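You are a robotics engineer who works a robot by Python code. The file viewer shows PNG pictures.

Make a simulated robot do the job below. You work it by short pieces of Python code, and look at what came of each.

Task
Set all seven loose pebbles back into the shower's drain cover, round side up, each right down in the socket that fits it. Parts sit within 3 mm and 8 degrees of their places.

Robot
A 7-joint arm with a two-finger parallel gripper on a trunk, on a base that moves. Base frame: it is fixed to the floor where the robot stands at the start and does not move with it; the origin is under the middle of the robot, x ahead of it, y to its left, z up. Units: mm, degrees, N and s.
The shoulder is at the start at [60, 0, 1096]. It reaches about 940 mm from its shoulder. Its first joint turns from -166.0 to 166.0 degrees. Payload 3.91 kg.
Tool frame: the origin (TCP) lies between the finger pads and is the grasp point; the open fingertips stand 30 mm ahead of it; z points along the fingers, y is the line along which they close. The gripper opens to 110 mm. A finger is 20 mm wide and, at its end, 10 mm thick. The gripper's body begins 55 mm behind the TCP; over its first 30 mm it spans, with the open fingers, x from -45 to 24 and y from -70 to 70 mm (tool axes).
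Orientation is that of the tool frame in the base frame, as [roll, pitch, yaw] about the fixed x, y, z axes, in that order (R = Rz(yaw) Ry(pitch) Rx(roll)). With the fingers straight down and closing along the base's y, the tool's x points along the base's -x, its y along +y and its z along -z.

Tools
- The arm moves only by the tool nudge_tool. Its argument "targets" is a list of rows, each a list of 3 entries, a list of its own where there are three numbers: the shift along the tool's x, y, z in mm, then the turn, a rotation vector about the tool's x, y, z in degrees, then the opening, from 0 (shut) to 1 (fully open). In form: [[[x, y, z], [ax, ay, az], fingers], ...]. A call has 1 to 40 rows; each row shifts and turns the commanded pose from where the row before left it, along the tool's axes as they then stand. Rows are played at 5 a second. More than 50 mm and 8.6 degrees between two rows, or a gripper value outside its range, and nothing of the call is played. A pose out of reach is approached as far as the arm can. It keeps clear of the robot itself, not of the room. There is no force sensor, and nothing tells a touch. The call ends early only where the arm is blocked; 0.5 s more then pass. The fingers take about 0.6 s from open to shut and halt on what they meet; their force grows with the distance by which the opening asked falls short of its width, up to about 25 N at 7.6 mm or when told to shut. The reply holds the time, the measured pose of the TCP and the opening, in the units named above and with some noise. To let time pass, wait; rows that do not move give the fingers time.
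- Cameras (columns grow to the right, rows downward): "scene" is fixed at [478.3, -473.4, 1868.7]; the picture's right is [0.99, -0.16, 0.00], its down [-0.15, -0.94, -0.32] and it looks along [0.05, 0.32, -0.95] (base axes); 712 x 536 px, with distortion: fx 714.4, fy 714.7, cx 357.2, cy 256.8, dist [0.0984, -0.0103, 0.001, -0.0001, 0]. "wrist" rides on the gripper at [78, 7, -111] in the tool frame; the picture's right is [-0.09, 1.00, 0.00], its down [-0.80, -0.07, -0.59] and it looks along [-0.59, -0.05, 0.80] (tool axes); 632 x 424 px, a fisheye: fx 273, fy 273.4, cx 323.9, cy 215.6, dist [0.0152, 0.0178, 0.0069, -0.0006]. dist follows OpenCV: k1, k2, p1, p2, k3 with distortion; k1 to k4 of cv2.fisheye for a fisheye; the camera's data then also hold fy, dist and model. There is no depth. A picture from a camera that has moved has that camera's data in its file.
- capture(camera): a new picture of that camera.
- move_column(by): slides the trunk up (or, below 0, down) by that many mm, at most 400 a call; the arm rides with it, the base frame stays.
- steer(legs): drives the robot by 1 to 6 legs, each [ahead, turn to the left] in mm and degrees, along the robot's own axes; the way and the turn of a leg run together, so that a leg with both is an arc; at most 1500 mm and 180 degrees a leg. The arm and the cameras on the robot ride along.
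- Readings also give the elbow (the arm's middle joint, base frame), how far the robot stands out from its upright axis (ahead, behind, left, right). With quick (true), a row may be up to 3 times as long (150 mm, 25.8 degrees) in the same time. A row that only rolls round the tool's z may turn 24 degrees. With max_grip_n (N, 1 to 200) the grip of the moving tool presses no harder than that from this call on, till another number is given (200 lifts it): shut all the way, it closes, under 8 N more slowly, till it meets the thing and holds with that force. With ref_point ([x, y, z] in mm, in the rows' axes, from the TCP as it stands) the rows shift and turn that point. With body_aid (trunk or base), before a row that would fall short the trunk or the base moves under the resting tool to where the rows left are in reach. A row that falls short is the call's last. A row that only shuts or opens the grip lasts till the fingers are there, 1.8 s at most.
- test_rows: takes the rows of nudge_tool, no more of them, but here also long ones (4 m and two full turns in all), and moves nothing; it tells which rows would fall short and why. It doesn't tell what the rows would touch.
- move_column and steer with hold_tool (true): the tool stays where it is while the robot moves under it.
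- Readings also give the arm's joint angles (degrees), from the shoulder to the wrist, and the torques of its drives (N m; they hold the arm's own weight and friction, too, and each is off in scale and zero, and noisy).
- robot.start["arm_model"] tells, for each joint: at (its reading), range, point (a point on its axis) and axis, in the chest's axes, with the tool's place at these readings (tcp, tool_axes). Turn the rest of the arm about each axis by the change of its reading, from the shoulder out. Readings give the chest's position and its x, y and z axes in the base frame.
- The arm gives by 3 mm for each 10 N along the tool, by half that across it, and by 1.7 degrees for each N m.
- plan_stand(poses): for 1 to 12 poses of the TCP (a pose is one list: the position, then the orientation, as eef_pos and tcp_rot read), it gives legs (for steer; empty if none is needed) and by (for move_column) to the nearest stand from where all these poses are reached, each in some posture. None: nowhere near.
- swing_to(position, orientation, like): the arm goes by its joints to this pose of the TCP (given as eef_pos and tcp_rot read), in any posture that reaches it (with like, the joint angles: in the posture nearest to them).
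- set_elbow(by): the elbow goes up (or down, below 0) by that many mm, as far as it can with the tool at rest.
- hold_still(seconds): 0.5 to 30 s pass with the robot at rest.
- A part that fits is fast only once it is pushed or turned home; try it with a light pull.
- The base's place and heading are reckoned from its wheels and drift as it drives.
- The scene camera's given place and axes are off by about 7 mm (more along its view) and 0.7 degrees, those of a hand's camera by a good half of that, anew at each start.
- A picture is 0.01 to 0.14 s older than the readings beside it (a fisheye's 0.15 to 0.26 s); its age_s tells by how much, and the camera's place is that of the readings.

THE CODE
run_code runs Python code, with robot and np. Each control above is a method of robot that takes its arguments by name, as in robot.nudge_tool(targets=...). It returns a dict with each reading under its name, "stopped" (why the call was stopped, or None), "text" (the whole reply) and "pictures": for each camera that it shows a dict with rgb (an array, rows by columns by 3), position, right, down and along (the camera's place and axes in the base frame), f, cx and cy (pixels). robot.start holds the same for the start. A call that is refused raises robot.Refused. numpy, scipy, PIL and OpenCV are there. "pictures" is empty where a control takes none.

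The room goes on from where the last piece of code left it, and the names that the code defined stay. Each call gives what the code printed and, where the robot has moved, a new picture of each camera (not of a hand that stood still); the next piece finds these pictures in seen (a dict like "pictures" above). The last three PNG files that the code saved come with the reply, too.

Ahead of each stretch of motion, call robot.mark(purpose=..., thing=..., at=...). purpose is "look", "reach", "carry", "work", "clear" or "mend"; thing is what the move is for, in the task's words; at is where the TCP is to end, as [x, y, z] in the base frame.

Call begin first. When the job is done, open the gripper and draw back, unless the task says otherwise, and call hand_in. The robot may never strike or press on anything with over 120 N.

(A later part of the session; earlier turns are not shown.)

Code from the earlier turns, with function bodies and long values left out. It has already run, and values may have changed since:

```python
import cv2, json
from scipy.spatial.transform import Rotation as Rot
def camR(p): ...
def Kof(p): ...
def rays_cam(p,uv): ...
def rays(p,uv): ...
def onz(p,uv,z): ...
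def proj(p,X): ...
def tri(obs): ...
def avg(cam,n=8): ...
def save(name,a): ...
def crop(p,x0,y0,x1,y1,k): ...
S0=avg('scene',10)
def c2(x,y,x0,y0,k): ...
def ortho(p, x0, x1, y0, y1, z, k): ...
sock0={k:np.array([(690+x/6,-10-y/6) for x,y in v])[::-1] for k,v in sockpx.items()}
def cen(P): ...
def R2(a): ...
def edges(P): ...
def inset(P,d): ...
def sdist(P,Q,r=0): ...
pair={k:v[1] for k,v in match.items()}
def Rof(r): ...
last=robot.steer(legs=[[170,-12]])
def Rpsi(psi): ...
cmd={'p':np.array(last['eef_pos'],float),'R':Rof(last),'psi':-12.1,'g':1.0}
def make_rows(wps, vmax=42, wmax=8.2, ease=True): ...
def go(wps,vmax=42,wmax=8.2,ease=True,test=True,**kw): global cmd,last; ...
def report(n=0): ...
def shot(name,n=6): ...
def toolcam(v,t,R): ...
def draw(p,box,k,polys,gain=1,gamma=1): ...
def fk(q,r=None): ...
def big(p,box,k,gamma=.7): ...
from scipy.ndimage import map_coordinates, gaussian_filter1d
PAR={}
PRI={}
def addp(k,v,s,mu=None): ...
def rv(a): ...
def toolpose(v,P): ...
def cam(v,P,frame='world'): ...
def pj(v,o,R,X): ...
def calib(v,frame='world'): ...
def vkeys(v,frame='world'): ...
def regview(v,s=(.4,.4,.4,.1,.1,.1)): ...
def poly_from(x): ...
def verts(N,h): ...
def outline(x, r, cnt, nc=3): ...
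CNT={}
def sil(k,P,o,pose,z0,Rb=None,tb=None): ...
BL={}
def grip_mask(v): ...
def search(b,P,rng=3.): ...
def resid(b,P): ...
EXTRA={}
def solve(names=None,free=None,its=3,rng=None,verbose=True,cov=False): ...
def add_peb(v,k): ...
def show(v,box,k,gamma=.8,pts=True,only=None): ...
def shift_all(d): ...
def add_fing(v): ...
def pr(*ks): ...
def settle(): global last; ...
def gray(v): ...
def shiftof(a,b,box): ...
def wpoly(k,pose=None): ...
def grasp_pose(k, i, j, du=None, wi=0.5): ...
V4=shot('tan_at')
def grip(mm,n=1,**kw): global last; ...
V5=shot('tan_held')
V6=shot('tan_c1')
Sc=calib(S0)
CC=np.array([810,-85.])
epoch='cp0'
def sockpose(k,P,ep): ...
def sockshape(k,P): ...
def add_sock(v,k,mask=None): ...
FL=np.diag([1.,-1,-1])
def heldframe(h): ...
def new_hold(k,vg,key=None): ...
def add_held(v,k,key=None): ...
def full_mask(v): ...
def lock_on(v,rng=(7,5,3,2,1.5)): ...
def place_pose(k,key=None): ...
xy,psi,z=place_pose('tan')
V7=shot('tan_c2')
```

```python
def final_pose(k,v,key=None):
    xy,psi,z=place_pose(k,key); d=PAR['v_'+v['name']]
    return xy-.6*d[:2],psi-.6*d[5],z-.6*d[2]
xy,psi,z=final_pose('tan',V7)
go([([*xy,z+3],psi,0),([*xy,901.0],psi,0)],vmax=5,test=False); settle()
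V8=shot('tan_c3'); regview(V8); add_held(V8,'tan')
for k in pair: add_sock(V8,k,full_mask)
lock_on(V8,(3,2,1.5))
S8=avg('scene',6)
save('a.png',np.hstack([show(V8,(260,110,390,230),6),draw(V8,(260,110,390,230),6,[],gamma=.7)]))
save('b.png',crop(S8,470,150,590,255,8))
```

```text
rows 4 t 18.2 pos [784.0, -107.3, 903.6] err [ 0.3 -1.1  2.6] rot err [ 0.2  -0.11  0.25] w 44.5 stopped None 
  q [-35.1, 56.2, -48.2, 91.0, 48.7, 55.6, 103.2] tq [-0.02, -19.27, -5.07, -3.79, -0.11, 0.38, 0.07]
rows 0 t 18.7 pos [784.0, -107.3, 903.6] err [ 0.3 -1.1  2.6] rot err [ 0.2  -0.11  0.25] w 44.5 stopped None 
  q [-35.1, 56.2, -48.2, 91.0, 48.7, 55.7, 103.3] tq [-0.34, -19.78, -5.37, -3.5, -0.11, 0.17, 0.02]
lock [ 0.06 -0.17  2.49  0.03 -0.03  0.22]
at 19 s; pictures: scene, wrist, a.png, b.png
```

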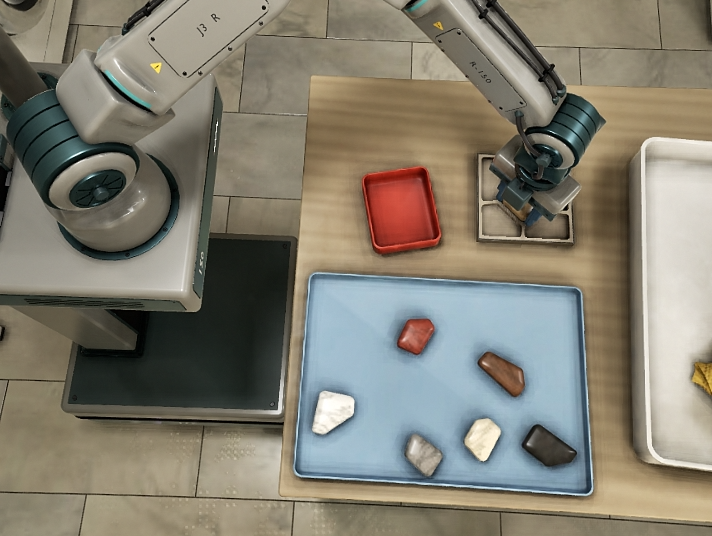

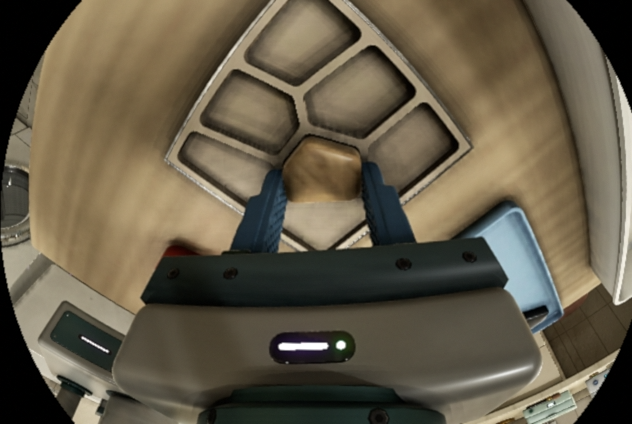

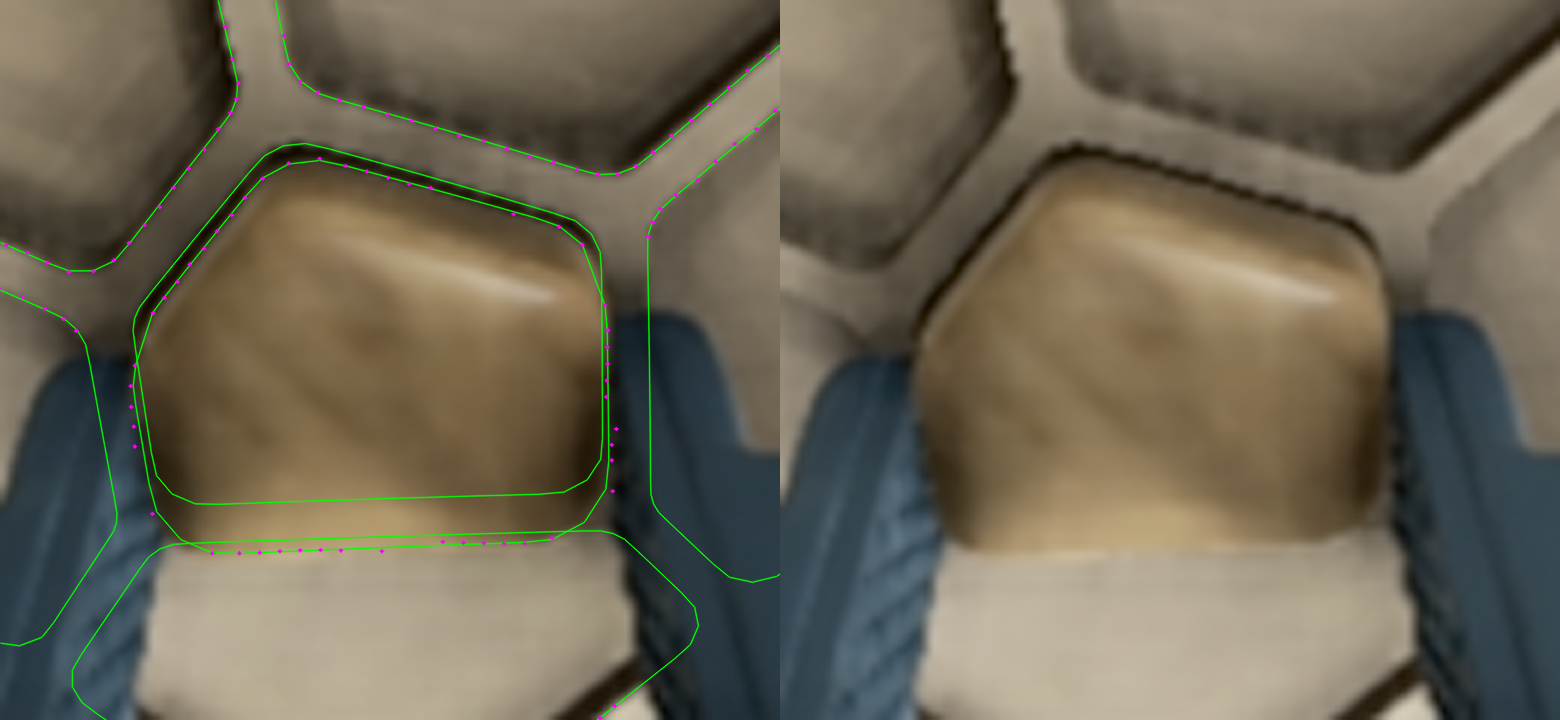

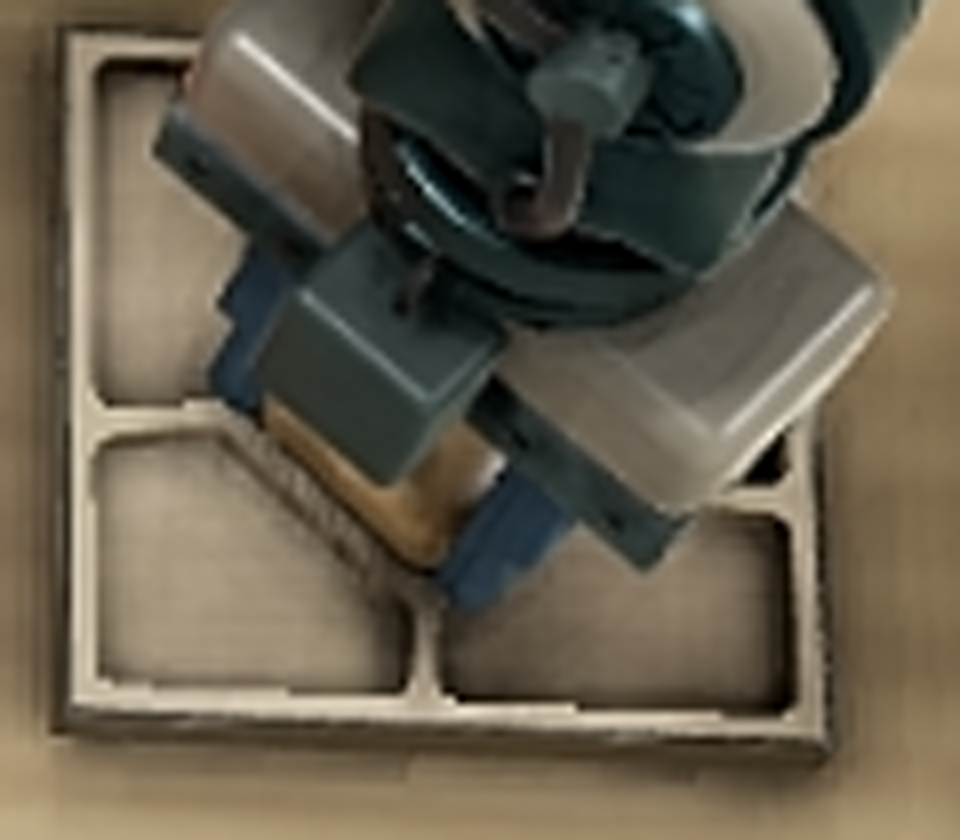

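```python
robot.mark(purpose='clear',thing='tan pebble',at=[float(xy[0]),float(xy[1]),940.])
go([([*xy,903.2],psi,0)],test=False,ease=False) if False else None
def rowsto(steps,**kw):
    # steps: explicit poses, one row each
    global last,cmd
    rows=[]; p=cmd['p'].copy(); R=cmd['R'].copy()
    for q,ps,g in steps:
        Rn=Rpsi(ps); q=np.array(q,float); rows.append([[float(a) for a in R.T@(q-p)],[float(a) for a in Rot.from_matrix(R.T@Rn).as_rotvec(degrees=True)],float(g/110)]); p=q; R=Rn
    last=robot.nudge_tool(targets=rows,**kw); cmd={'p':p.copy(),'R':R,'psi':float(ps),'g':g/110}; report(len(rows))
rowsto([([*xy,903.2],psi,47),([*xy,903.2],psi,51),([*xy,903.2],psi,51),([*xy,904],psi,51),([*xy,912],psi,51),([*xy,925],psi,51)])
settle()
V9=shot('tan_r'); regview(V9); V9['placed']=['tan']; V9['epoch']=epoch
for k in pair:
    if k!='tan': add_sock(V9,k,full_mask)
lock_on(V9,(3,2,1.5))
S9=avg('scene',6)
save('a.png',draw(V9,(250,90,400,220),8,[],gamma=.7))
save('b.png',crop(S9,470,150,590,255,8))
```

```text
rows 6 t 20.6 pos [783.8, -106.7, 925.7] err [ 0.1 -0.5  0.7] rot err [-0.08 -0.06 -0.05] w 51.3 stopped None 
  q [-36.3, 54.7, -50.4, 91.0, 48.0, 57.8, 103.8] tq [-0.26, -21.24, -6.7, -5.27, -0.04, 0.13, -0.01]
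rows 0 t 21.1 pos [783.7, -106.9, 925.7] err [-0.  -0.7  0.7] rot err [-0.08 -0.06 -0.05] w 51.3 stopped None 
  q [-36.3, 54.8, -50.4, 91.0, 48.0, 57.8, 103.9] tq [-0.73, -21.26, -6.73, -5.3, 0.01, 0.05, 0.04]
lock [-0.57 -0.65  0.33 -0.11 -0.11 -0.06]
at 21 s; pictures: scene, wrist, a.png, b.png
```

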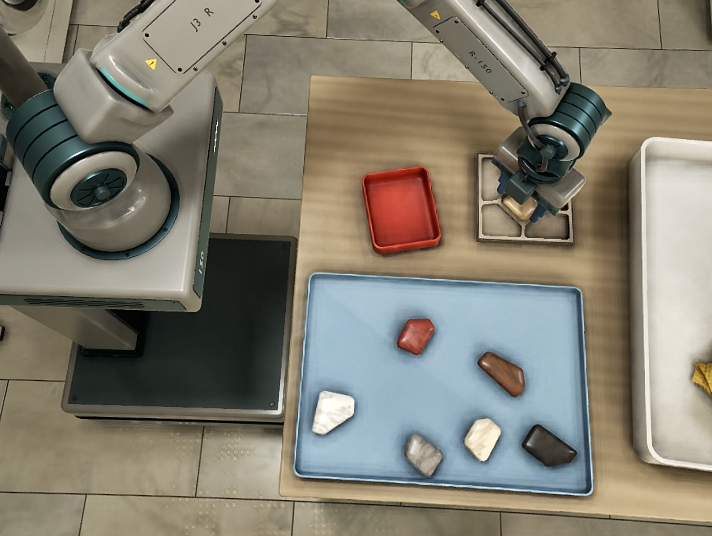

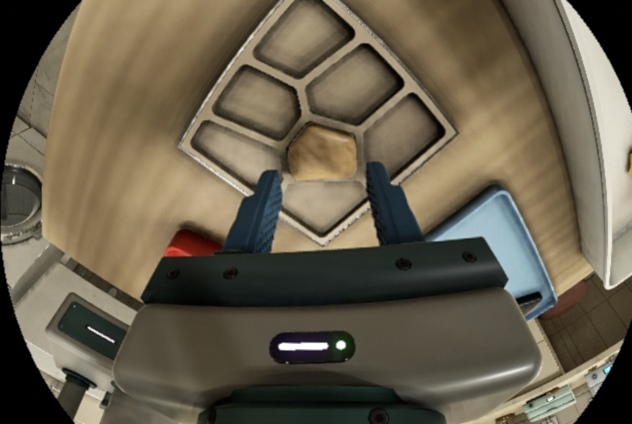

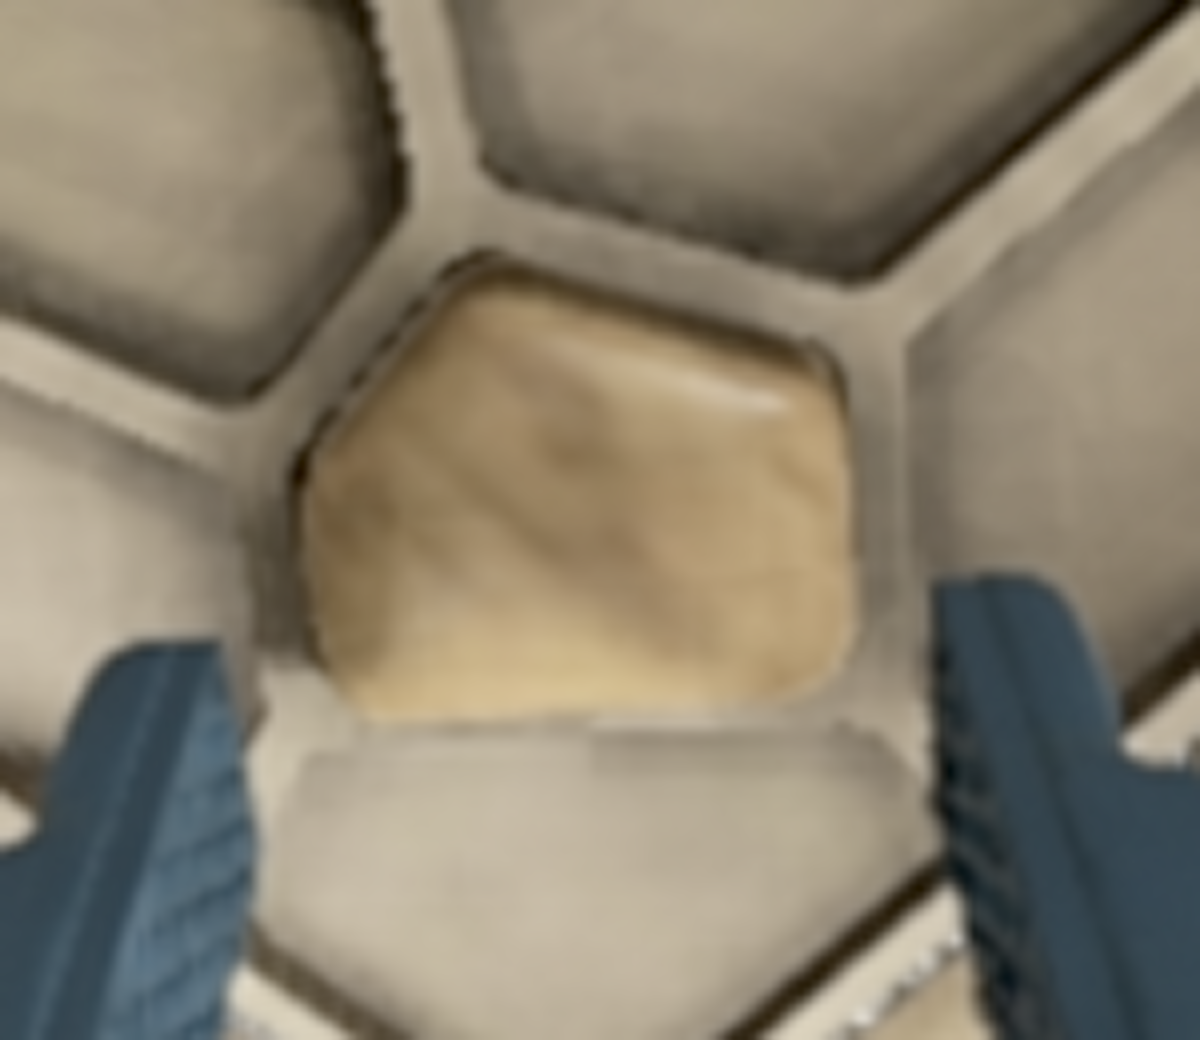

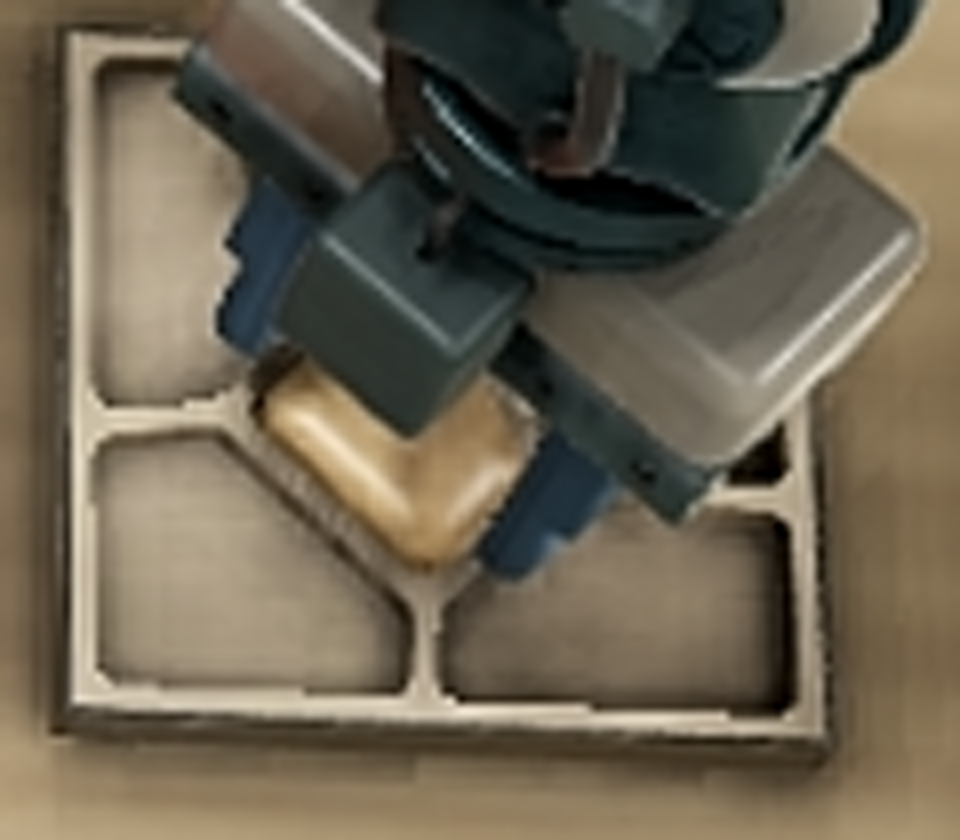

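```python
def add_placed(v,k,key,mask=None,kind='any'):
    ep=epoch
    if key not in PAR: addp(key,[0,0,0,-3,0,0],[1.2,1.2,3,8,10,10])
    def frame(P):
        s=sockpose(k,P,ep); d=P[key]
        return rv([d[4],d[5],0])@rv([0,0,s[2]+d[2]]),np.array([s[0]+d[0],s[1]+d[1],P['cov'][0]+d[3]])
    def fn(P,o):
        Rb,tb=frame(P); X,T,c,tag=sil(k,P,o,np.zeros(3),0.,Rb,tb)
        return X,T,np.where(c<.5,0.,1.)*np.where(tag<0,.6,1)
    b=dict(v=v,fn=fn,frame='world',kind=kind,keys=vkeys(v)+['sh_'+k,key,'prof','so_'+k,'cov',ep],thr=3,fr=frame)
    if mask is not None: b['mask']=mask
    BL[(v['name'],'p_'+k)]=b
def poseimg(v,k,d,box,kk):
    polys=[]; o,R=cam(v,PAR); s=sockpose(k,PAR,epoch)
    for dd,col in d:
        Rb=rv([dd[4],dd[5],0])@rv([0,0,s[2]+dd[2]]); tb=np.array([s[0]+dd[0],s[1]+dd[1],PAR['cov'][0]+dd[3]])
        polys.append((pj(v,o,R,sil(k,PAR,o,np.zeros(3),0.,Rb,tb)[0]),col,'closed'))
    p,n,tag=outline(sockshape(k,PAR),PAR['cov'][2],CNT[k]); p=p@R2(s[2]).T+s[:2]
    polys.append((pj(v,o,R,np.c_[p,np.full(len(p),PAR['cov'][0])]),(255,255,0),'closed'))
    return draw(v,box,kk,polys,gamma=.8)
add_placed(V9,'tan','pl_tan')
SD=solve(names=[('tan_r','p_tan')],free=['pl_tan'],its=5,rng=[3,2,1.5]); pr('pl_tan')
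save('a.png',poseimg(V9,'tan',[([0,0,0,-6,0,0],(0,255,0)),([0,0,0,0,0,0],(255,0,0)),(PAR['pl_tan'],(0,0,255))],(275,110,370,195),12))
S9['R0']=S0['R0']; S9['name']='S9'
save('b.png',poseimg(S9,'tan',[([0,0,0,-6,0,0],(0,255,0)),([0,0,0,0,0,0],(255,0,0))],(492,180,545,230),18))
```

```text
n 38 median abs px 0.213 step 0.268
pl_tan [-0.15 -0.63  1.73 -3.87 -0.19  0.06] sd [0.56 0.38 1.16 0.84 4.35 6.03]
at 21 s; pictures: a.png, b.png
```

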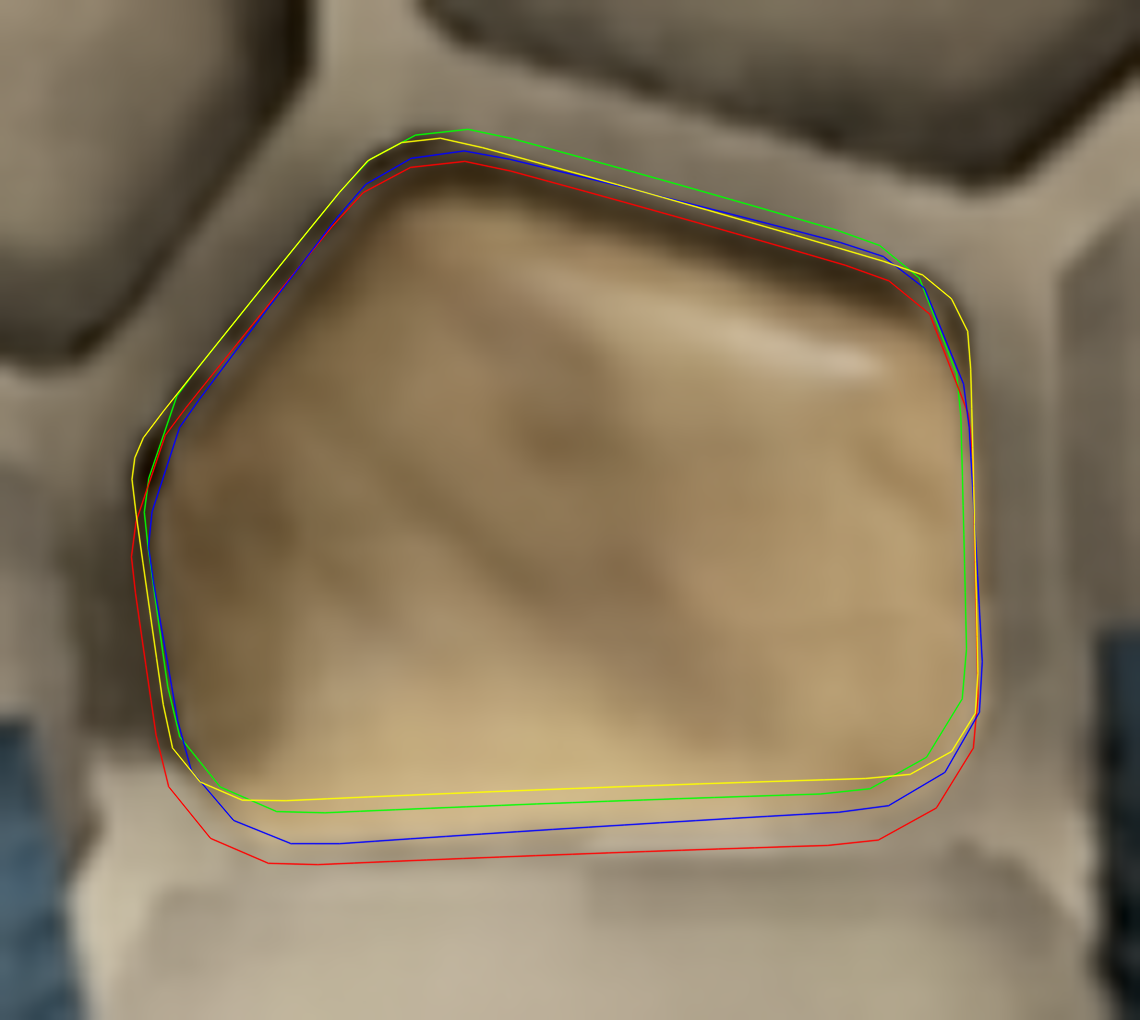

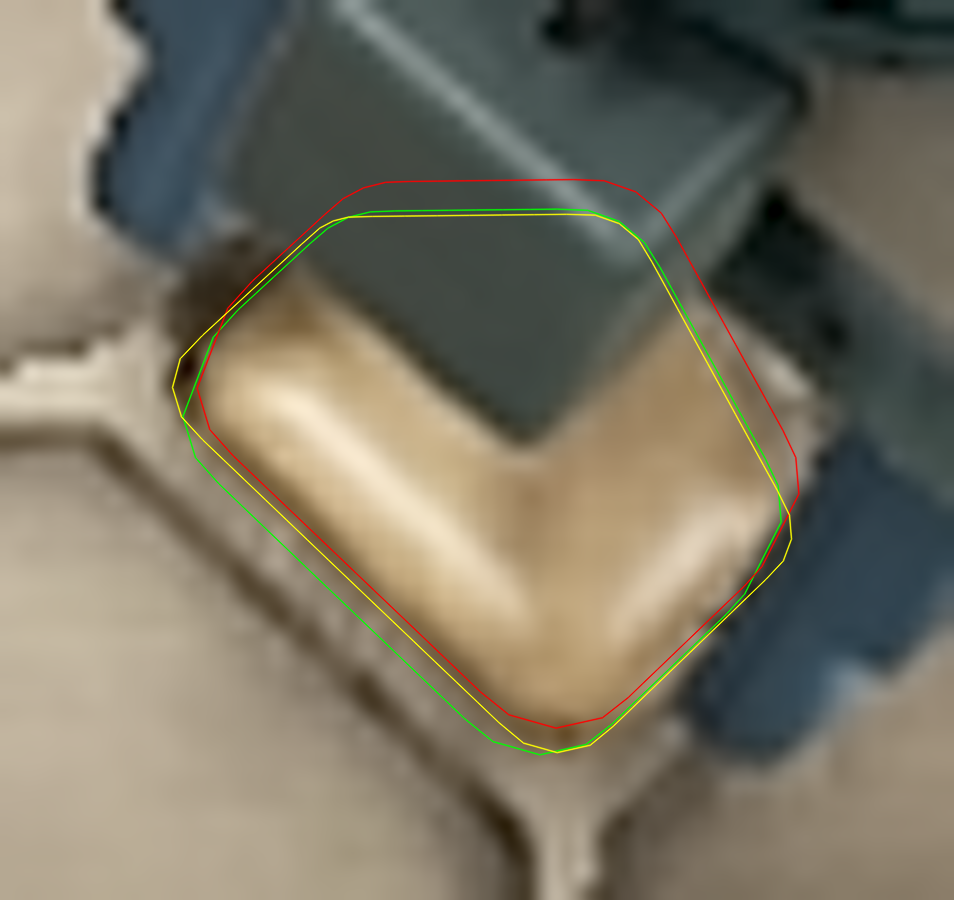

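```python
def wall_profile(v,k,i):
    o,R=cam(v,PAR); s=sockpose(k,PAR,epoch); p,n,tag=outline(sockshape(k,PAR),PAR['cov'][2],CNT[k]*2); p=p@R2(s[2]).T+s[:2]; n=n@R2(s[2]).T
    sel=tag==i; p=p[sel]; c=((p-o[:2])*n[sel]).sum(1).mean()/(o[2]-PAR['cov'][0])
    ds=np.arange(-3,13,.25); mk=full_mask(v); out=[]
    uv=pj(v,o,R,np.c_[p,np.full(len(p),PAR['cov'][0]-5)]); ui=np.clip(np.round(uv).astype(int),0,[631,423]); ok=(mk[ui[:,1],ui[:,0]]==0)&(uv[:,1]>5)
    if ok.sum()<6 or c<.35: return None
    for d in ds:
        uv=pj(v,o,R,np.c_[p[ok],np.full(ok.sum(),PAR['cov'][0]-d)]); out.append(map_coordinates(gray(v),[uv[:,1],uv[:,0]],order=3).mean())
    out=np.array(out); g=np.gradient(out); sel=ds>2
    return c,ds[sel][np.argmax(g[sel])],ds[np.argmin(g)],out
for v in [V6,V7,V8,V9]:
    for k in pair:
        if k=='tan' and v is not V6: continue
        for i in range(len(CNT[k])):
            r=wall_profile(v,k,i)
            if r: print(v['name'],k,i,round(r[0],2),'floor edge',r[1],'rim',r[2])
save('a.png',draw(V8,(150,90,490,260),4.5,[],gamma=.8))
```

```text
tan_c1 white 4 0.42 floor edge 5.75 rim -0.25
tan_c1 brown 4 0.42 floor edge 5.75 rim 0.0
tan_c1 black 1 0.38 floor edge 5.75 rim 0.0
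tan_c2 red 1 0.36 floor edge 6.25 rim 0.0
tan_c2 white 0 0.65 floor edge 6.0 rim 0.0
tan_c2 white 4 0.71 floor edge 6.5 rim 0.0
tan_c2 cream 4 0.46 floor edge 7.5 rim 0.0
tan_c2 brown 4 0.71 floor edge 6.75 rim 0.0
tan_c2 black 1 0.65 floor edge 6.25 rim 0.0
tan_c3 red 1 0.37 floor edge 6.25 rim 0.25
tan_c3 white 0 0.68 floor edge 6.0 rim 0.0
tan_c3 white 4 0.75 floor edge 6.5 rim 0.0
tan_c3 cream 4 0.48 floor edge 7.0 rim 0.0
tan_c3 brown 4 0.75 floor edge 6.5 rim 0.0
tan_c3 black 1 0.68 floor edge 6.25 rim 0.0
tan_r white 0 0.59 floor edge 6.0 rim 0.0
tan_r white 4 0.65 floor edge 6.5 rim 0.0
tan_r cream 4 0.42 floor edge 7.0 rim 0.0
tan_r brown 4 0.65 floor edge 6.5 rim 0.0
tan_r black 1 0.59 floor edge 6.25 rim 0.0
at 21 s; pictures: a.png
```

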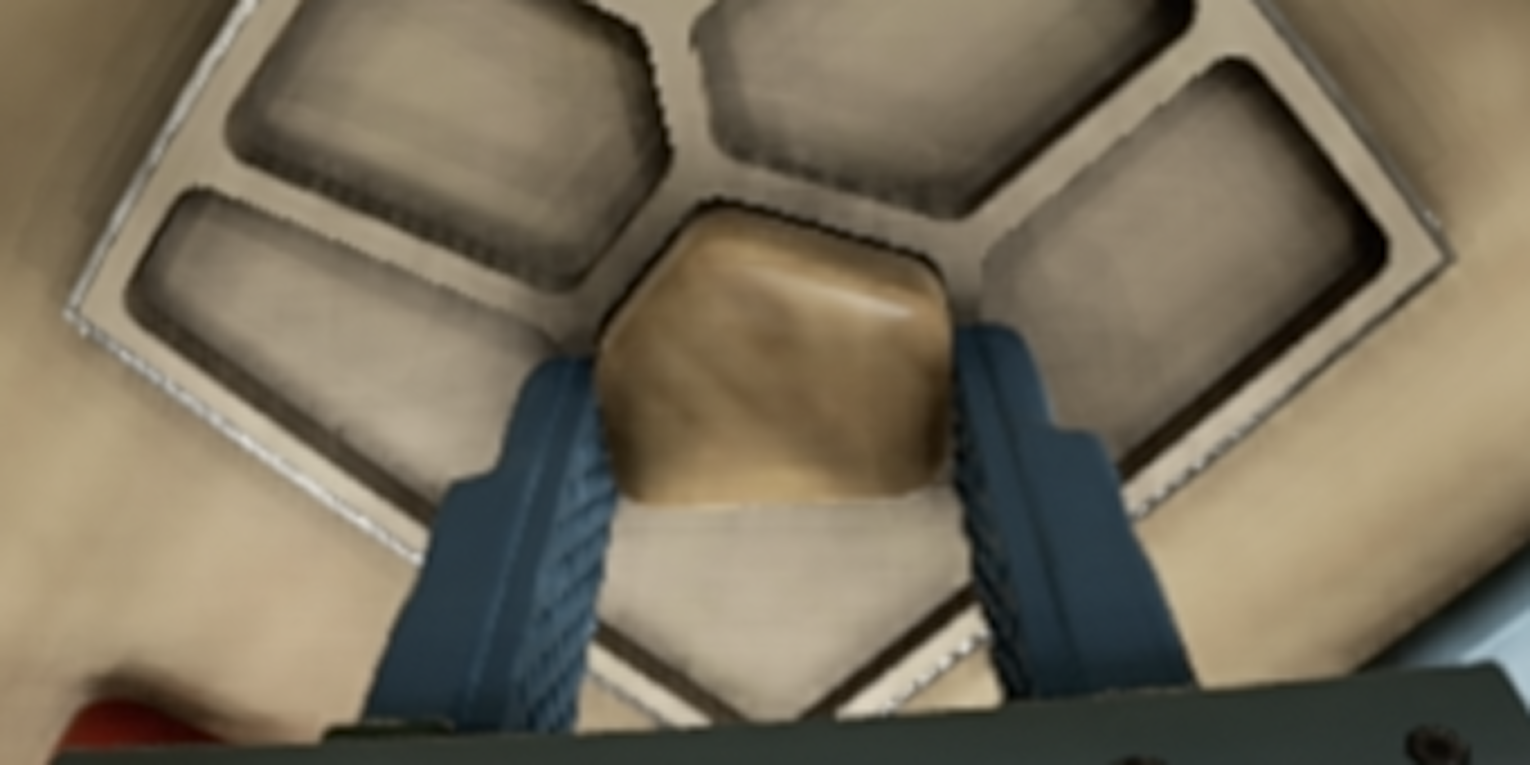

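```python
del BL[('tan_r','p_tan')]
PRI['v_tan_c3'][1][:]=[.6,.6,3,.15,.15,.2]
SD=solve(its=3,rng=[1.5])
def dense(k,pose):
    p,n,t=outline(PAR['sh_'+k],PAR['prof'][3],CNT[k]*5,12); return p@R2(pose[2]).T+pose[:2]
def finger_rect(c,nn,u,y0,y1):
    a,b=np.meshgrid(np.linspace(-10,10,11),np.linspace(y0,y1,6)); return c+a.reshape(-1,1)*u+b.reshape(-1,1)*nn
SP={k:sockpose(k,PAR,epoch) for k in pair}
def cands(k):
    D=dense(k,SP[k]); c=cen(D)[0]; n=len(CNT[k]); N,h=poly_from(PAR['sh_'+k]); Cn=verts(N,h-PAR['prof'][3])@R2(SP[k][2]).T+SP[k][:2]; out=[]
    for i in range(n):
        a=np.radians(PAR['sh_'+k][i]+SP[k][2]); nn=np.array([np.cos(a),np.sin(a)]); u=np.array([nn[1],-nn[0]])
        span=np.sort((Cn[[i,(i+1)%n]]-c)@u); U=(D-c)@u; Y=(D-c)@nn
        for du in np.arange(-24,25,2.):
            sel=np.abs(U-du)<=10
            if sel.sum()<8: continue
            lo,hi=max(span[0]-1,du-10),min(span[1]+1,du+10)
            if hi-lo<5: continue
            ymin=Y[sel].min(); cs=U[sel&(Y<ymin+.25)]
            marg=min(hi-cs.min(),cs.max()-lo)
            con=set()
            for sg,y in((1,Y[sel].max()),(-1,ymin)):
                F=finger_rect(c+du*u,nn,u,y,y+sg*13)
                for o in pair:
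                    if o!=k:
                        d=-sdist(wpoly(o,SP[o]),F,7).min()
                        if d>0: con.add((o,round(d,1)))
            out.append(dict(i=i,du=du,marg=round(marg,1),flat=round(hi-lo,1),cu=round(cs.mean(),1),w=round(Y[sel].max()-ymin,1),con=sorted(con)))
    return out
for k in pair:
    if k=='tan': continue
    print('==',k,pair[k],(PAR['sh_'+k][:len(CNT[k])]+SP[k][2]).round(1))
    cs=cands(k)
    for i in range(len(CNT[k])):
        for c in cs:
            if c['i']==i and c['marg']>=-1 and c['du']%4==0: print('  ',{a:(float(b) if a!='con' else [(o,float(d)) for o,d in b]) for a,b in c.items()})
```

```text
, 'cu': 2.4, 'w': 69.5, 'con': [('white', 6.6)]}
   {'i': 0.0, 'du': 8.0, 'marg': 3.9, 'flat': 12.5, 'cu': 2.4, 'w': 69.5, 'con': [('white', 6.6)]}
   {'i': 0.0, 'du': 12.0, 'marg': 2.3, 'flat': 10.9, 'cu': 3.4, 'w': 69.5, 'con': [('white', 6.6)]}
   {'i': 0.0, 'du': 16.0, 'marg': 0.2, 'flat': 6.9, 'cu': 6.2, 'w': 68.8, 'con': [('white', 6.6)]}
   {'i': 1.0, 'du': 12.0, 'marg': 0.1, 'flat': 15.8, 'cu': 2.1, 'w': 45.2, 'con': [('tan', 6.5)]}
   {'i': 1.0, 'du': 16.0, 'marg': 0.2, 'flat': 11.8, 'cu': 6.2, 'w': 41.4, 'con': [('tan', 6.5), ('white', 2.4)]}
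   {'i': 1.0, 'du': 20.0, 'marg': 0.2, 'flat': 7.8, 'cu': 10.2, 'w': 37.7, 'con': [('tan', 6.5), ('white', 6.4)]}
   {'i': 2.0, 'du': -24.0, 'marg': 1.1, 'flat': 13.8, 'cu': -14.7, 'w': 28.6, 'con': [('cream', 6.4)]}
   {'i': 2.0, 'du': -20.0, 'marg': 1.0, 'flat': 17.8, 'cu': -10.6, 'w': 29.7, 'con': [('cream', 6.4)]}
   {'i': 2.0, 'du': -16.0, 'marg': 0.9, 'flat': 20.0, 'cu': -6.5, 'w': 30.8, 'con': [('cream', 6.4)]}
   {'i': 2.0, 'du': -12.0, 'marg': 1.2, 'flat': 20.0, 'cu': -2.8, 'w': 31.8, 'con': [('cream', 6.4)]}
   {'i': 2.0, 'du': -8.0, 'marg': 1.1, 'flat': 20.0, 'cu': 1.3, 'w': 33.0, 'con': [('cream', 6.4)]}
   {'i': 2.0, 'du': -4.0, 'marg': 1.0, 'flat': 20.0, 'cu': 5.4, 'w': 34.1, 'con': [('cream', 6.4)]}
   {'i': 2.0, 'du': 0.0, 'marg': 0.9, 'flat': 20.0, 'cu': 9.5, 'w': 35.2, 'con': [('cream', 6.4)]}
   {'i': 2.0, 'du': 4.0, 'marg': 1.2, 'flat': 20.0, 'cu': 13.2, 'w': 36.2, 'con': [('cream', 6.4)]}
   {'i': 2.0, 'du': 8.0, 'marg': 0.7, 'flat': 19.7, 'cu': 17.4, 'w': 37.3, 'con': [('cream', 6.4)]}
   {'i': 3.0, 'du': -12.0, 'marg': 3.2, 'flat': 6.9, 'cu': -6.9, 'w': 70.2, 'con': [('white', 7.2)]}
   {'i': 3.0, 'du': -8.0, 'marg': 3.2, 'flat': 10.9, 'cu': -6.9, 'w': 70.2, 'con': [('white', 7.9)]}
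   {'i': 3.0, 'du': -4.0, 'marg': 3.2, 'flat': 11.8, 'cu': -6.9, 'w': 70.2, 'con': [('white', 8.2)]}
   {'i': 3.0, 'du': 0.0, 'marg': 3.2, 'flat': 11.8, 'cu': -6.9, 'w': 70.2, 'con': [('white', 8.2)]}
   {'i': 3.0, 'du': 4.0, 'marg': 1.5, 'flat': 9.0, 'cu': -5.2, 'w': 70.0, 'con': [('white', 8.0)]}
   {'i': 4.0, 'du': -24.0, 'marg': 1.7, 'flat': 14.0, 'cu': -15.1, 'w': 35.9, 'con': [('tan', 14.5)]}
   {'i': 4.0, 'du': -20.0, 'marg': 5.1, 'flat': 18.0, 'cu': -13.6, 'w': 36.0, 'con': [('cream', 3.0), ('tan', 10.5)]}
   {'i': 4.0, 'du': -16.0, 'marg': 9.1, 'flat': 20.0, 'cu': -13.6, 'w': 36.0, 'con': [('cream', 7.0), ('tan', 6.6)]}
   {'i': 4.0, 'du': -12.0, 'marg': 10.0, 'flat': 20.0, 'cu': -13.6, 'w': 36.0, 'con': [('cream', 8.8), ('tan', 2.6)]}
   {'i': 4.0, 'du': -8.0, 'marg': 6.0, 'flat': 20.0, 'cu': -13.6, 'w': 36.0, 'con': [('cream', 9.8)]}
   {'i': 4.0, 'du': -4.0, 'marg': 2.0, 'flat': 20.0, 'cu': -12.9, 'w': 36.0, 'con': [('cream', 10.8)]}
   {'i': 4.0, 'du': 0.0, 'marg': 1.2, 'flat': 20.0, 'cu': -9.3, 'w': 35.2, 'con': [('cream', 11.1)]}
   {'i': 4.0, 'du': 4.0, 'marg': 1.2, 'flat': 20.0, 'cu': -5.3, 'w': 34.1, 'con': [('cream', 11.1)]}
   {'i': 4.0, 'du': 8.0, 'marg': 1.1, 'flat': 20.0, 'cu': -1.3, 'w': 33.0, 'con': [('cream', 11.1)]}
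   {'i': 4.0, 'du': 12.0, 'marg': 1.1, 'flat': 20.0, 'cu': 2.7, 'w': 32.0, 'con': [('cream', 11.1)]}
   {'i': 4.0, 'du': 16.0, 'marg': 1.1, 'flat': 20.0, 'cu': 6.6, 'w': 30.9, 'con': [('cream', 10.6)]}
   {'i': 4.0, 'du': 20.0, 'marg': 1.1, 'flat': 19.4, 'cu': 10.6, 'w': 29.8, 'con': [('cream', 9.8)]}
   {'i': 4.0, 'du': 24.0, 'marg': 1.0, 'flat': 15.4, 'cu': 14.6, 'w': 28.7, 'con': [('cream', 9.1)]}
== black G [ 166.  -102.5  -12.4   75.   125.3]
   {'i': 0.0, 'du': -16.0, 'marg': 5.5, 'flat': 6.5, 'cu': -8.5, 'w': 62.8, 'con': [('white', 6.4)]}
   {'i': 0.0, 'du': -12.0, 'marg': 6.9, 'flat': 7.9, 'cu': -6.5, 'w': 62.8, 'con': [('white', 6.4)]}
   {'i': 0.0, 'du': -8.0, 'marg': 6.9, 'flat': 7.9, 'cu': -6.1, 'w': 62.8, 'con': [('white', 6.4)]}
   {'i': 0.0, 'du': -4.0, 'marg': 6.9, 'flat': 7.9, 'cu': -6.1, 'w': 62.8, 'con': [('white', 6.4)]}
   {'i': 0.0, 'du': 0.0, 'marg': 5.2, 'flat': 5.4, 'cu': -5.7, 'w': 62.8, 'con': [('tan', 3.4), ('white', 6.4)]}
   {'i': 1.0, 'du': -24.0, 'marg': 5.9, 'flat': 8.6, 'cu': -17.0, 'w': 38.6, 'con': [('red', 6.5)]}
   {'i': 1.0, 'du': -20.0, 'marg': 5.9, 'flat': 12.6, 'cu': -13.1, 'w': 38.8, 'con': [('red', 6.7)]}
   {'i': 1.0, 'du': -16.0, 'marg': 6.0, 'flat': 16.6, 'cu': -9.1, 'w': 38.9, 'con': [('red', 6.9)]}
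   {'i': 1.0, 'du': -12.0, 'marg': 6.0, 'flat': 20.0, 'cu': -5.2, 'w': 39.1, 'con': [('red', 7.0)]}
   {'i': 1.0, 'du': -8.0, 'marg': 6.1, 'flat': 20.0, 'cu': -1.2, 'w': 39.3, 'con': [('red', 7.1)]}
   {'i': 1.0, 'du': -4.0, 'marg': 6.1, 'flat': 20.0, 'cu': 2.7, 'w': 39.4, 'con': [('red', 7.1)]}
   {'i': 1.0, 'du': 0.0, 'marg': 6.6, 'flat': 20.0, 'cu': 6.5, 'w': 39.6, 'con': [('red', 7.1)]}
   {'i': 1.0, 'du': 4.0, 'marg': 10.6, 'flat': 20.0, 'cu': 6.9, 'w': 39.6, 'con': [('red', 7.0)]}
   {'i': 1.0, 'du': 8.0, 'marg': 12.7, 'flat': 20.0, 'cu': 6.9, 'w': 39.6, 'con': [('red', 6.8)]}
   {'i': 1.0, 'du': 12.0, 'marg': 8.7, 'flat': 20.0, 'cu': 6.9, 'w': 39.6, 'con': [('red', 6.7), ('tan', 3.1)]}
   {'i': 1.0, 'du': 16.0, 'marg': 4.7, 'flat': 20.0, 'cu': 8.3, 'w': 39.6, 'con': [('red', 6.5), ('tan', 7.1)]}
   {'i': 1.0, 'du': 20.0, 'marg': 1.3, 'flat': 17.5, 'cu': 10.7, 'w': 39.5, 'con': [('red', 4.0), ('tan', 10.0)]}
   {'i': 1.0, 'du': 24.0, 'marg': 0.1, 'flat': 13.5, 'cu': 14.1, 'w': 37.7, 'con': [('tan', 13.5)]}
   {'i': 2.0, 'du': -16.0, 'marg': 0.3, 'flat': 7.6, 'cu': -6.3, 'w': 55.1, 'con': [('tan', 14.4)]}
   {'i': 2.0, 'du': -12.0, 'marg': 0.2, 'flat': 11.6, 'cu': -2.2, 'w': 58.9, 'con': [('tan', 11.9)]}
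   {'i': 2.0, 'du': -8.0, 'marg': 0.5, 'flat': 15.6, 'cu': 1.7, 'w': 62.0, 'con': [('tan', 8.6), ('white', 4.6)]}
   {'i': 2.0, 'du': -4.0, 'marg': 2.9, 'flat': 19.6, 'cu': 4.7, 'w': 62.7, 'con': [('tan', 6.1), ('white', 6.4)]}
   {'i': 2.0, 'du': 0.0, 'marg': 6.0, 'flat': 20.0, 'cu': 7.0, 'w': 62.8, 'con': [('tan', 2.4), ('white', 6.5)]}
   {'i': 2.0, 'du': 4.0, 'marg': 7.9, 'flat': 17.9, 'cu': 7.7, 'w': 62.8, 'con': [('white', 6.6)]}
   {'i': 2.0, 'du': 8.0, 'marg': 7.9, 'flat': 13.9, 'cu': 7.7, 'w': 62.8, 'con': [('white', 6.6)]}
   {'i': 2.0, 'du': 12.0, 'marg': 7.9, 'flat': 9.9, 'cu': 7.7, 'w': 62.8, 'con': [('white', 6.6)]}
   {'i': 2.0, 'du': 16.0, 'marg': 5.6, 'flat': 5.9, 'cu': 8.7, 'w': 62.8, 'con': [('white', 6.5)]}
   {'i': 3.0, 'du': -4.0, 'marg': 2.5, 'flat': 16.8, 'cu': -11.0, 'w': 39.8, 'con': [('red', 6.4)]}
   {'i': 3.0, 'du': 0.0, 'marg': 5.4, 'flat': 20.0, 'cu': -7.3, 'w': 39.6, 'con': [('red', 6.4)]}
   {'i': 3.0, 'du': 4.0, 'marg': 5.6, 'flat': 20.0, 'cu': -3.1, 'w': 39.5, 'con': [('red', 6.4)]}
   {'i': 3.0, 'du': 8.0, 'marg': 5.8, 'flat': 20.0, 'cu': 1.1, 'w': 39.3, 'con': [('red', 6.4)]}
   {'i': 3.0, 'du': 12.0, 'marg': 5.5, 'flat': 20.0, 'cu': 4.8, 'w': 39.1, 'con': [('red', 6.4)]}
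   {'i': 3.0, 'du': 16.0, 'marg': 5.7, 'flat': 16.0, 'cu': 9.0, 'w': 38.9, 'con': [('red', 6.3)]}
   {'i': 3.0, 'du': 20.0, 'marg': 5.5, 'flat': 12.0, 'cu': 12.8, 'w': 38.8, 'con': [('red', 6.3)]}
   {'i': 3.0, 'du': 24.0, 'marg': 5.6, 'flat': 8.0, 'cu': 16.9, 'w': 38.6, 'con': [('red', 6.3)]}
   {'i': 4.0, 'du': -24.0, 'marg': 0.0, 'flat': 8.3, 'cu': -14.0, 'w': 35.3, 'con': [('tan', 6.3), ('white', 6.3)]}
   {'i': 4.0, 'du': -20.0, 'marg': 0.1, 'flat': 12.3, 'cu': -10.1, 'w': 39.6, 'con': [('tan', 6.4), ('white', 2.3)]}
   {'i': 4.0, 'du': -16.0, 'marg': 0.2, 'flat': 16.3, 'cu': -6.2, 'w': 43.9, 'con': [('tan', 6.5)]}
   {'i': 4.0, 'du': -12.0, 'marg': 0.2, 'flat': 20.0, 'cu': -2.2, 'w': 48.3, 'con': [('tan', 6.5)]}
   {'i': 4.0, 'du': -8.0, 'marg': 0.7, 'flat': 20.0, 'cu': 1.3, 'w': 52.2, 'con': [('tan', 6.6)]}
   {'i': 4.0, 'du': -4.0, 'marg': 0.5, 'flat': 19.2, 'cu': 5.1, 'w': 54.2, 'con': [('tan', 6.6)]}
   {'i': 4.0, 'du': 0.0, 'marg': 0.5, 'flat': 15.2, 'cu': 6.1, 'w': 54.2, 'con': [('tan', 6.6)]}
   {'i': 4.0, 'du': 4.0, 'marg': 0.5, 'flat': 11.2, 'cu': 6.1, 'w': 54.2, 'con': [('tan', 6.6)]}
   {'i': 4.0, 'du': 8.0, 'marg': 0.5, 'flat': 7.2, 'cu': 6.1, 'w': 54.2, 'con': [('red', 3.8), ('tan', 6.6)]}
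at 21 s; pictures: none, as the robot has not moved
```

```python
for k in ['red','white','grey','cream','brown']:
    print('==',k,pair[k],(PAR['sh_'+k][:len(CNT[k])]+SP[k][2]).round(1))
    cs=cands(k); best={}
    for c in cs:
        if c['marg']<1: continue
        key=(c['i'],tuple(o for o,d in c['con'])); sc=min(c['marg'],6)+.2*c['flat']-.12*abs(c['cu'])
        if key not in best or sc>best[key][0]: best[key]=(sc,c)
    for key,(sc,c) in sorted(best.items()):
        print('  i',c['i'],'du',c['du'],'marg',c['marg'],'flat',c['flat'],'cu',c['cu'],'w',c['w'],[(o,float(d)) for o,d in c['con']])
```

```text
== red D [-166.5 -104.7  -12.5   68.8  129.7]
  i 0 du -8.0 marg 3.2 flat 8.9 cu 0.1 w 48.9 [('black', 1.4), ('tan', 6.3)]
  i 0 du 4.0 marg 7.4 flat 20.0 cu 0.1 w 48.9 [('grey', 2.4), ('tan', 6.3)]
  i 0 du 0.0 marg 8.2 flat 16.9 cu 0.1 w 48.9 [('tan', 6.3)]
  i 1 du -8.0 marg 2.4 flat 20.0 cu 0.7 w 38.2 [('black', 6.4), ('grey', 8.1)]
  i 2 du -2.0 marg 3.1 flat 17.3 cu -7.9 w 52.5 [('cream', 0.1), ('tan', 11.2)]
  i 2 du 0.0 marg 3.1 flat 19.3 cu -7.9 w 52.5 [('tan', 12.1)]
  i 3 du -20.0 marg 1.1 flat 9.0 cu -10.8 w 38.8 [('black', 5.2), ('cream', 0.8), ('grey', 6.5), ('tan', 9.3)]
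  i 3 du -8.0 marg 11.7 flat 20.0 cu -8.1 w 38.9 [('black', 7.5), ('grey', 6.5)]
  i 3 du -10.0 marg 10.4 flat 19.0 cu -8.1 w 38.9 [('black', 7.3), ('grey', 6.5), ('tan', 0.3)]
  i 4 du -8.0 marg 2.9 flat 9.1 cu 0.3 w 57.3 [('black', 8.2), ('cream', 6.3)]
  i 4 du -10.0 marg 1.2 flat 7.3 cu -0.7 w 57.3 [('black', 9.8), ('cream', 6.3), ('tan', 1.6)]
  i 4 du 2.0 marg 2.9 flat 9.1 cu 0.3 w 57.3 [('cream', 6.3)]
  i 4 du 4.0 marg 2.9 flat 7.7 cu 0.3 w 57.3 [('cream', 6.2), ('grey', 1.9)]
== white F [-102.4  -14.9   32.3   86.5  167.3]
  i 0 du 4.0 marg 11.1 flat 20.0 cu 4.8 w 50.4 [('brown', 7.8)]
  i 0 du 0.0 marg 7.1 flat 20.0 cu 4.8 w 50.4 [('brown', 7.2), ('tan', 3.4)]
  i 1 du 16.0 marg 6.4 flat 8.0 cu 9.3 w 56.2 [('black', 6.4)]
  i 2 du -6.0 marg 7.2 flat 20.0 cu -1.7 w 48.7 [('tan', 6.6)]
  i 3 du -10.0 marg 1.4 flat 14.4 cu -0.8 w 51.1 [('brown', 6.6)]
  i 4 du -6.0 marg 9.1 flat 19.2 cu -10.2 w 56.2 [('black', 6.6)]
  i 4 du -2.0 marg 5.9 flat 20.0 cu -9.2 w 56.2 [('black', 6.5), ('tan', 3.7)]
== grey C [-111.   -12.3   77.5 -180.1]
  i 0 du 16.0 marg 1.7 flat 8.1 cu 6.9 w 34.4 [('cream', 1.2), ('red', 6.5)]
  i 0 du -8.0 marg 6.4 flat 20.0 cu -13.0 w 37.3 [('red', 6.5)]
  i 1 du -2.0 marg 2.6 flat 18.9 cu -9.7 w 48.6 [('cream', 9.8)]
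  i 1 du 14.0 marg 1.2 flat 9.8 cu 4.7 w 45.7 [('cream', 8.3), ('red', 0.5)]
  i 2 du -18.0 marg 1.8 flat 11.5 cu -9.0 w 34.1 [('cream', 0.4), ('red', 7.8)]
  i 2 du -8.0 marg 1.9 flat 20.0 cu 0.9 w 35.6 [('red', 9.0)]
  i 3 du 4.0 marg 9.3 flat 20.0 cu 6.4 w 47.8 [('cream', 6.5)]
  i 3 du -8.0 marg 1.4 flat 8.0 cu 1.1 w 46.9 [('cream', 6.5), ('red', 0.7)]
== cream B [ -98.5  -49.    -0.2   77.5 -177.4]
  i 0 du -8.0 marg 3.6 flat 9.6 cu 0.1 w 48.5 [('red', 1.5), ('tan', 6.5)]
  i 0 du -4.0 marg 3.8 flat 13.6 cu 4.0 w 48.8 [('tan', 6.5)]
  i 2 du 6.0 marg 5.1 flat 17.1 cu -1.3 w 36.4 [('brown', 7.4), ('grey', 6.5)]
  i 2 du 12.0 marg 5.0 flat 11.1 cu 4.6 w 36.1 [('brown', 7.3), ('grey', 6.5), ('red', 0.0)]
  i 3 du -8.0 marg 9.0 flat 17.6 cu -3.9 w 48.7 [('brown', 0.1), ('tan', 7.0)]
  i 3 du 10.0 marg 3.6 flat 9.3 cu 1.9 w 48.4 [('red', 1.3), ('tan', 6.8)]
  i 3 du -4.0 marg 12.4 flat 20.0 cu -3.9 w 48.7 [('tan', 7.2)]
  i 4 du -8.0 marg 5.0 flat 19.3 cu -0.7 w 36.3 [('brown', 6.4), ('grey', 7.0)]
  i 4 du -14.0 marg 5.0 flat 13.3 cu -6.7 w 36.0 [('brown', 6.4), ('grey', 6.7), ('red', 0.8)]
  i 4 du -20.0 marg 3.8 flat 7.3 cu -12.0 w 35.7 [('brown', 6.4), ('grey', 6.4), ('red', 6.7), ('tan', 1.1)]
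== brown A [-93.4 -55.4   2.6  77.2 167.5]
  i 0 du 0.0 marg 3.9 flat 9.6 cu 2.4 w 69.5 [('tan', 0.6), ('white', 6.6)]
  i 0 du 4.0 marg 3.9 flat 12.5 cu 2.4 w 69.5 [('white', 6.6)]
  i 2 du -10.0 marg 1.1 flat 20.0 cu -0.7 w 32.4 [('cream', 6.4)]
  i 3 du 6.0 marg 1.6 flat 7.0 cu -3.1 w 69.7 [('tan', 0.5), ('white', 7.7)]
  i 3 du -6.0 marg 3.2 flat 11.8 cu -6.9 w 70.2 [('white', 8.2)]
  i 4 du -8.0 marg 6.0 flat 20.0 cu -13.6 w 36.0 [('cream', 9.8)]
  i 4 du -18.0 marg 7.1 flat 20.0 cu -13.6 w 36.0 [('cream', 5.0), ('tan', 8.5)]
  i 4 du -24.0 marg 1.7 flat 14.0 cu -15.1 w 35.9 [('tan', 14.5)]
at 21 s; pictures: none, as the robot has not moved
```

```python
def gpose(k,i,du,near):
    D=dense(k,PAR['po_'+k]); c=cen(D)[0]; ang=PAR['sh_'+k][i]+PAR['po_'+k][2]; a=np.radians(ang); nn=np.array([np.cos(a),np.sin(a)]); u=np.array([nn[1],-nn[0]])
    U=(D-c)@u; Y=(D-c)@nn; sel=np.abs(U-du)<=10; psi=ang-90; psi=near+(psi-near+90)%180-90
    return c+du*u+nn*(Y[sel].max()+Y[sel].min())/2,psi,Y[sel].max()-Y[sel].min()
ONTRAY=['red','grey','black','white','brown','cream']; PLACED=['tan']
def tray_view(name,ks=None,rng=(3,2,1.5)):
    v=shot(name); regview(v); o,R=cam(v,PAR)
    for k in ks or ONTRAY:
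        uv=pj(v,o,R,np.array([[*PAR['po_'+k][:2],870]]))[0]
        if 30<uv[0]<600 and -10<uv[1]<255: add_peb(v,k)
    add_fing(v); names=[n for n in BL if n[0]==name]
    solve(names=names,free=['v_'+name,'w_'+name]+['po_'+k for k in ONTRAY],its=0) if False else None
    lock_on(v,rng); return v
def refit(n=2):
    global SD
    SD=solve(its=2,verbose=False); SD=solve(its=n,rng=[1.5])
c,psi,w=gpose('red',3,-7,-132); print(c,psi,w)
ZG=899.5
robot.mark(purpose='reach',thing='red pebble',at=[float(c[0]),float(c[1]),ZG])
wp=[([765,-124,950],-144,52),([c[0]+22,c[1]+20,950],psi-1,w+14),([*c,922],psi,w+14),([*c,ZG],psi,w+14)]
go(wp,test='only',vmax=36)
go(wp,test=False,vmax=36); settle()
V10=tray_view('red_at'); refit()
pr('he','prof','ztray','cov','fing','po_red','v_red_at'); print(gpose('red',3,-7,-132))
save('a.png',show(V10,(130,0,520,260),3.6))
```

```text
[ 604.14345172 -263.34748087] -132.2272332338783 38.9364547196344
10 every row is in reach
rows 10 t 23.5 pos [602.6, -264.3, 900.7] err [-1.5 -1.   1.2] rot err [-0.07 -0.07 -0.07] w 52.4 stopped None 
  q [-16.5, 43.3, -45.6, 117.2, 49.0, 40.4, 59.0] tq [-0.78, -17.9, -4.87, -4.01, 0.13, -0.04, 0.04]
rows 0 t 24.0 pos [602.6, -264.0, 900.6] err [-1.5 -0.7  1.1] rot err [-0.13 -0.15 -0.07] w 52.4 stopped None 
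  q [-16.5, 43.2, -45.6, 117.2, 49.0, 40.3, 59.0] tq [-0.5, -18.02, -4.95, -4.33, 0.0, 0.05, 0.06]
lock [ 0.61 -0.12  0.71  0.04  0.08 -0.24]
n 3902 median abs px 0.101 step 0.753
he [ 1.3   0.31 -3.57 -0.18 -0.   -0.15] sd [0.4  0.23 0.64 0.06 0.09 0.07]
prof [9.13 5.64 3.27 7.42] sd [0.48 2.82 0.89 0.24]
ztray [864.05] sd [0.71]
cov [871.54   0.9    5.22] sd [0.67 0.07 0.16]
fing [ 9.79  9.35 30.03  0.47] sd [0.3  0.33 0.3  0.15]
po_red [ 599.66 -269.59 -112.37] sd [1.3  1.26 1.73]
v_red_at [ 0.17 -0.2   0.12 -0.03 -0.07 -0.1 ] sd [0.31 0.27 0.29 0.08 0.08 0.07]
(array([ 604.04680877, -263.17024735]), np.float64(-131.8778016730339), np.float64(38.74276690488272))
at 24 s; pictures: scene, wrist, a.png
```

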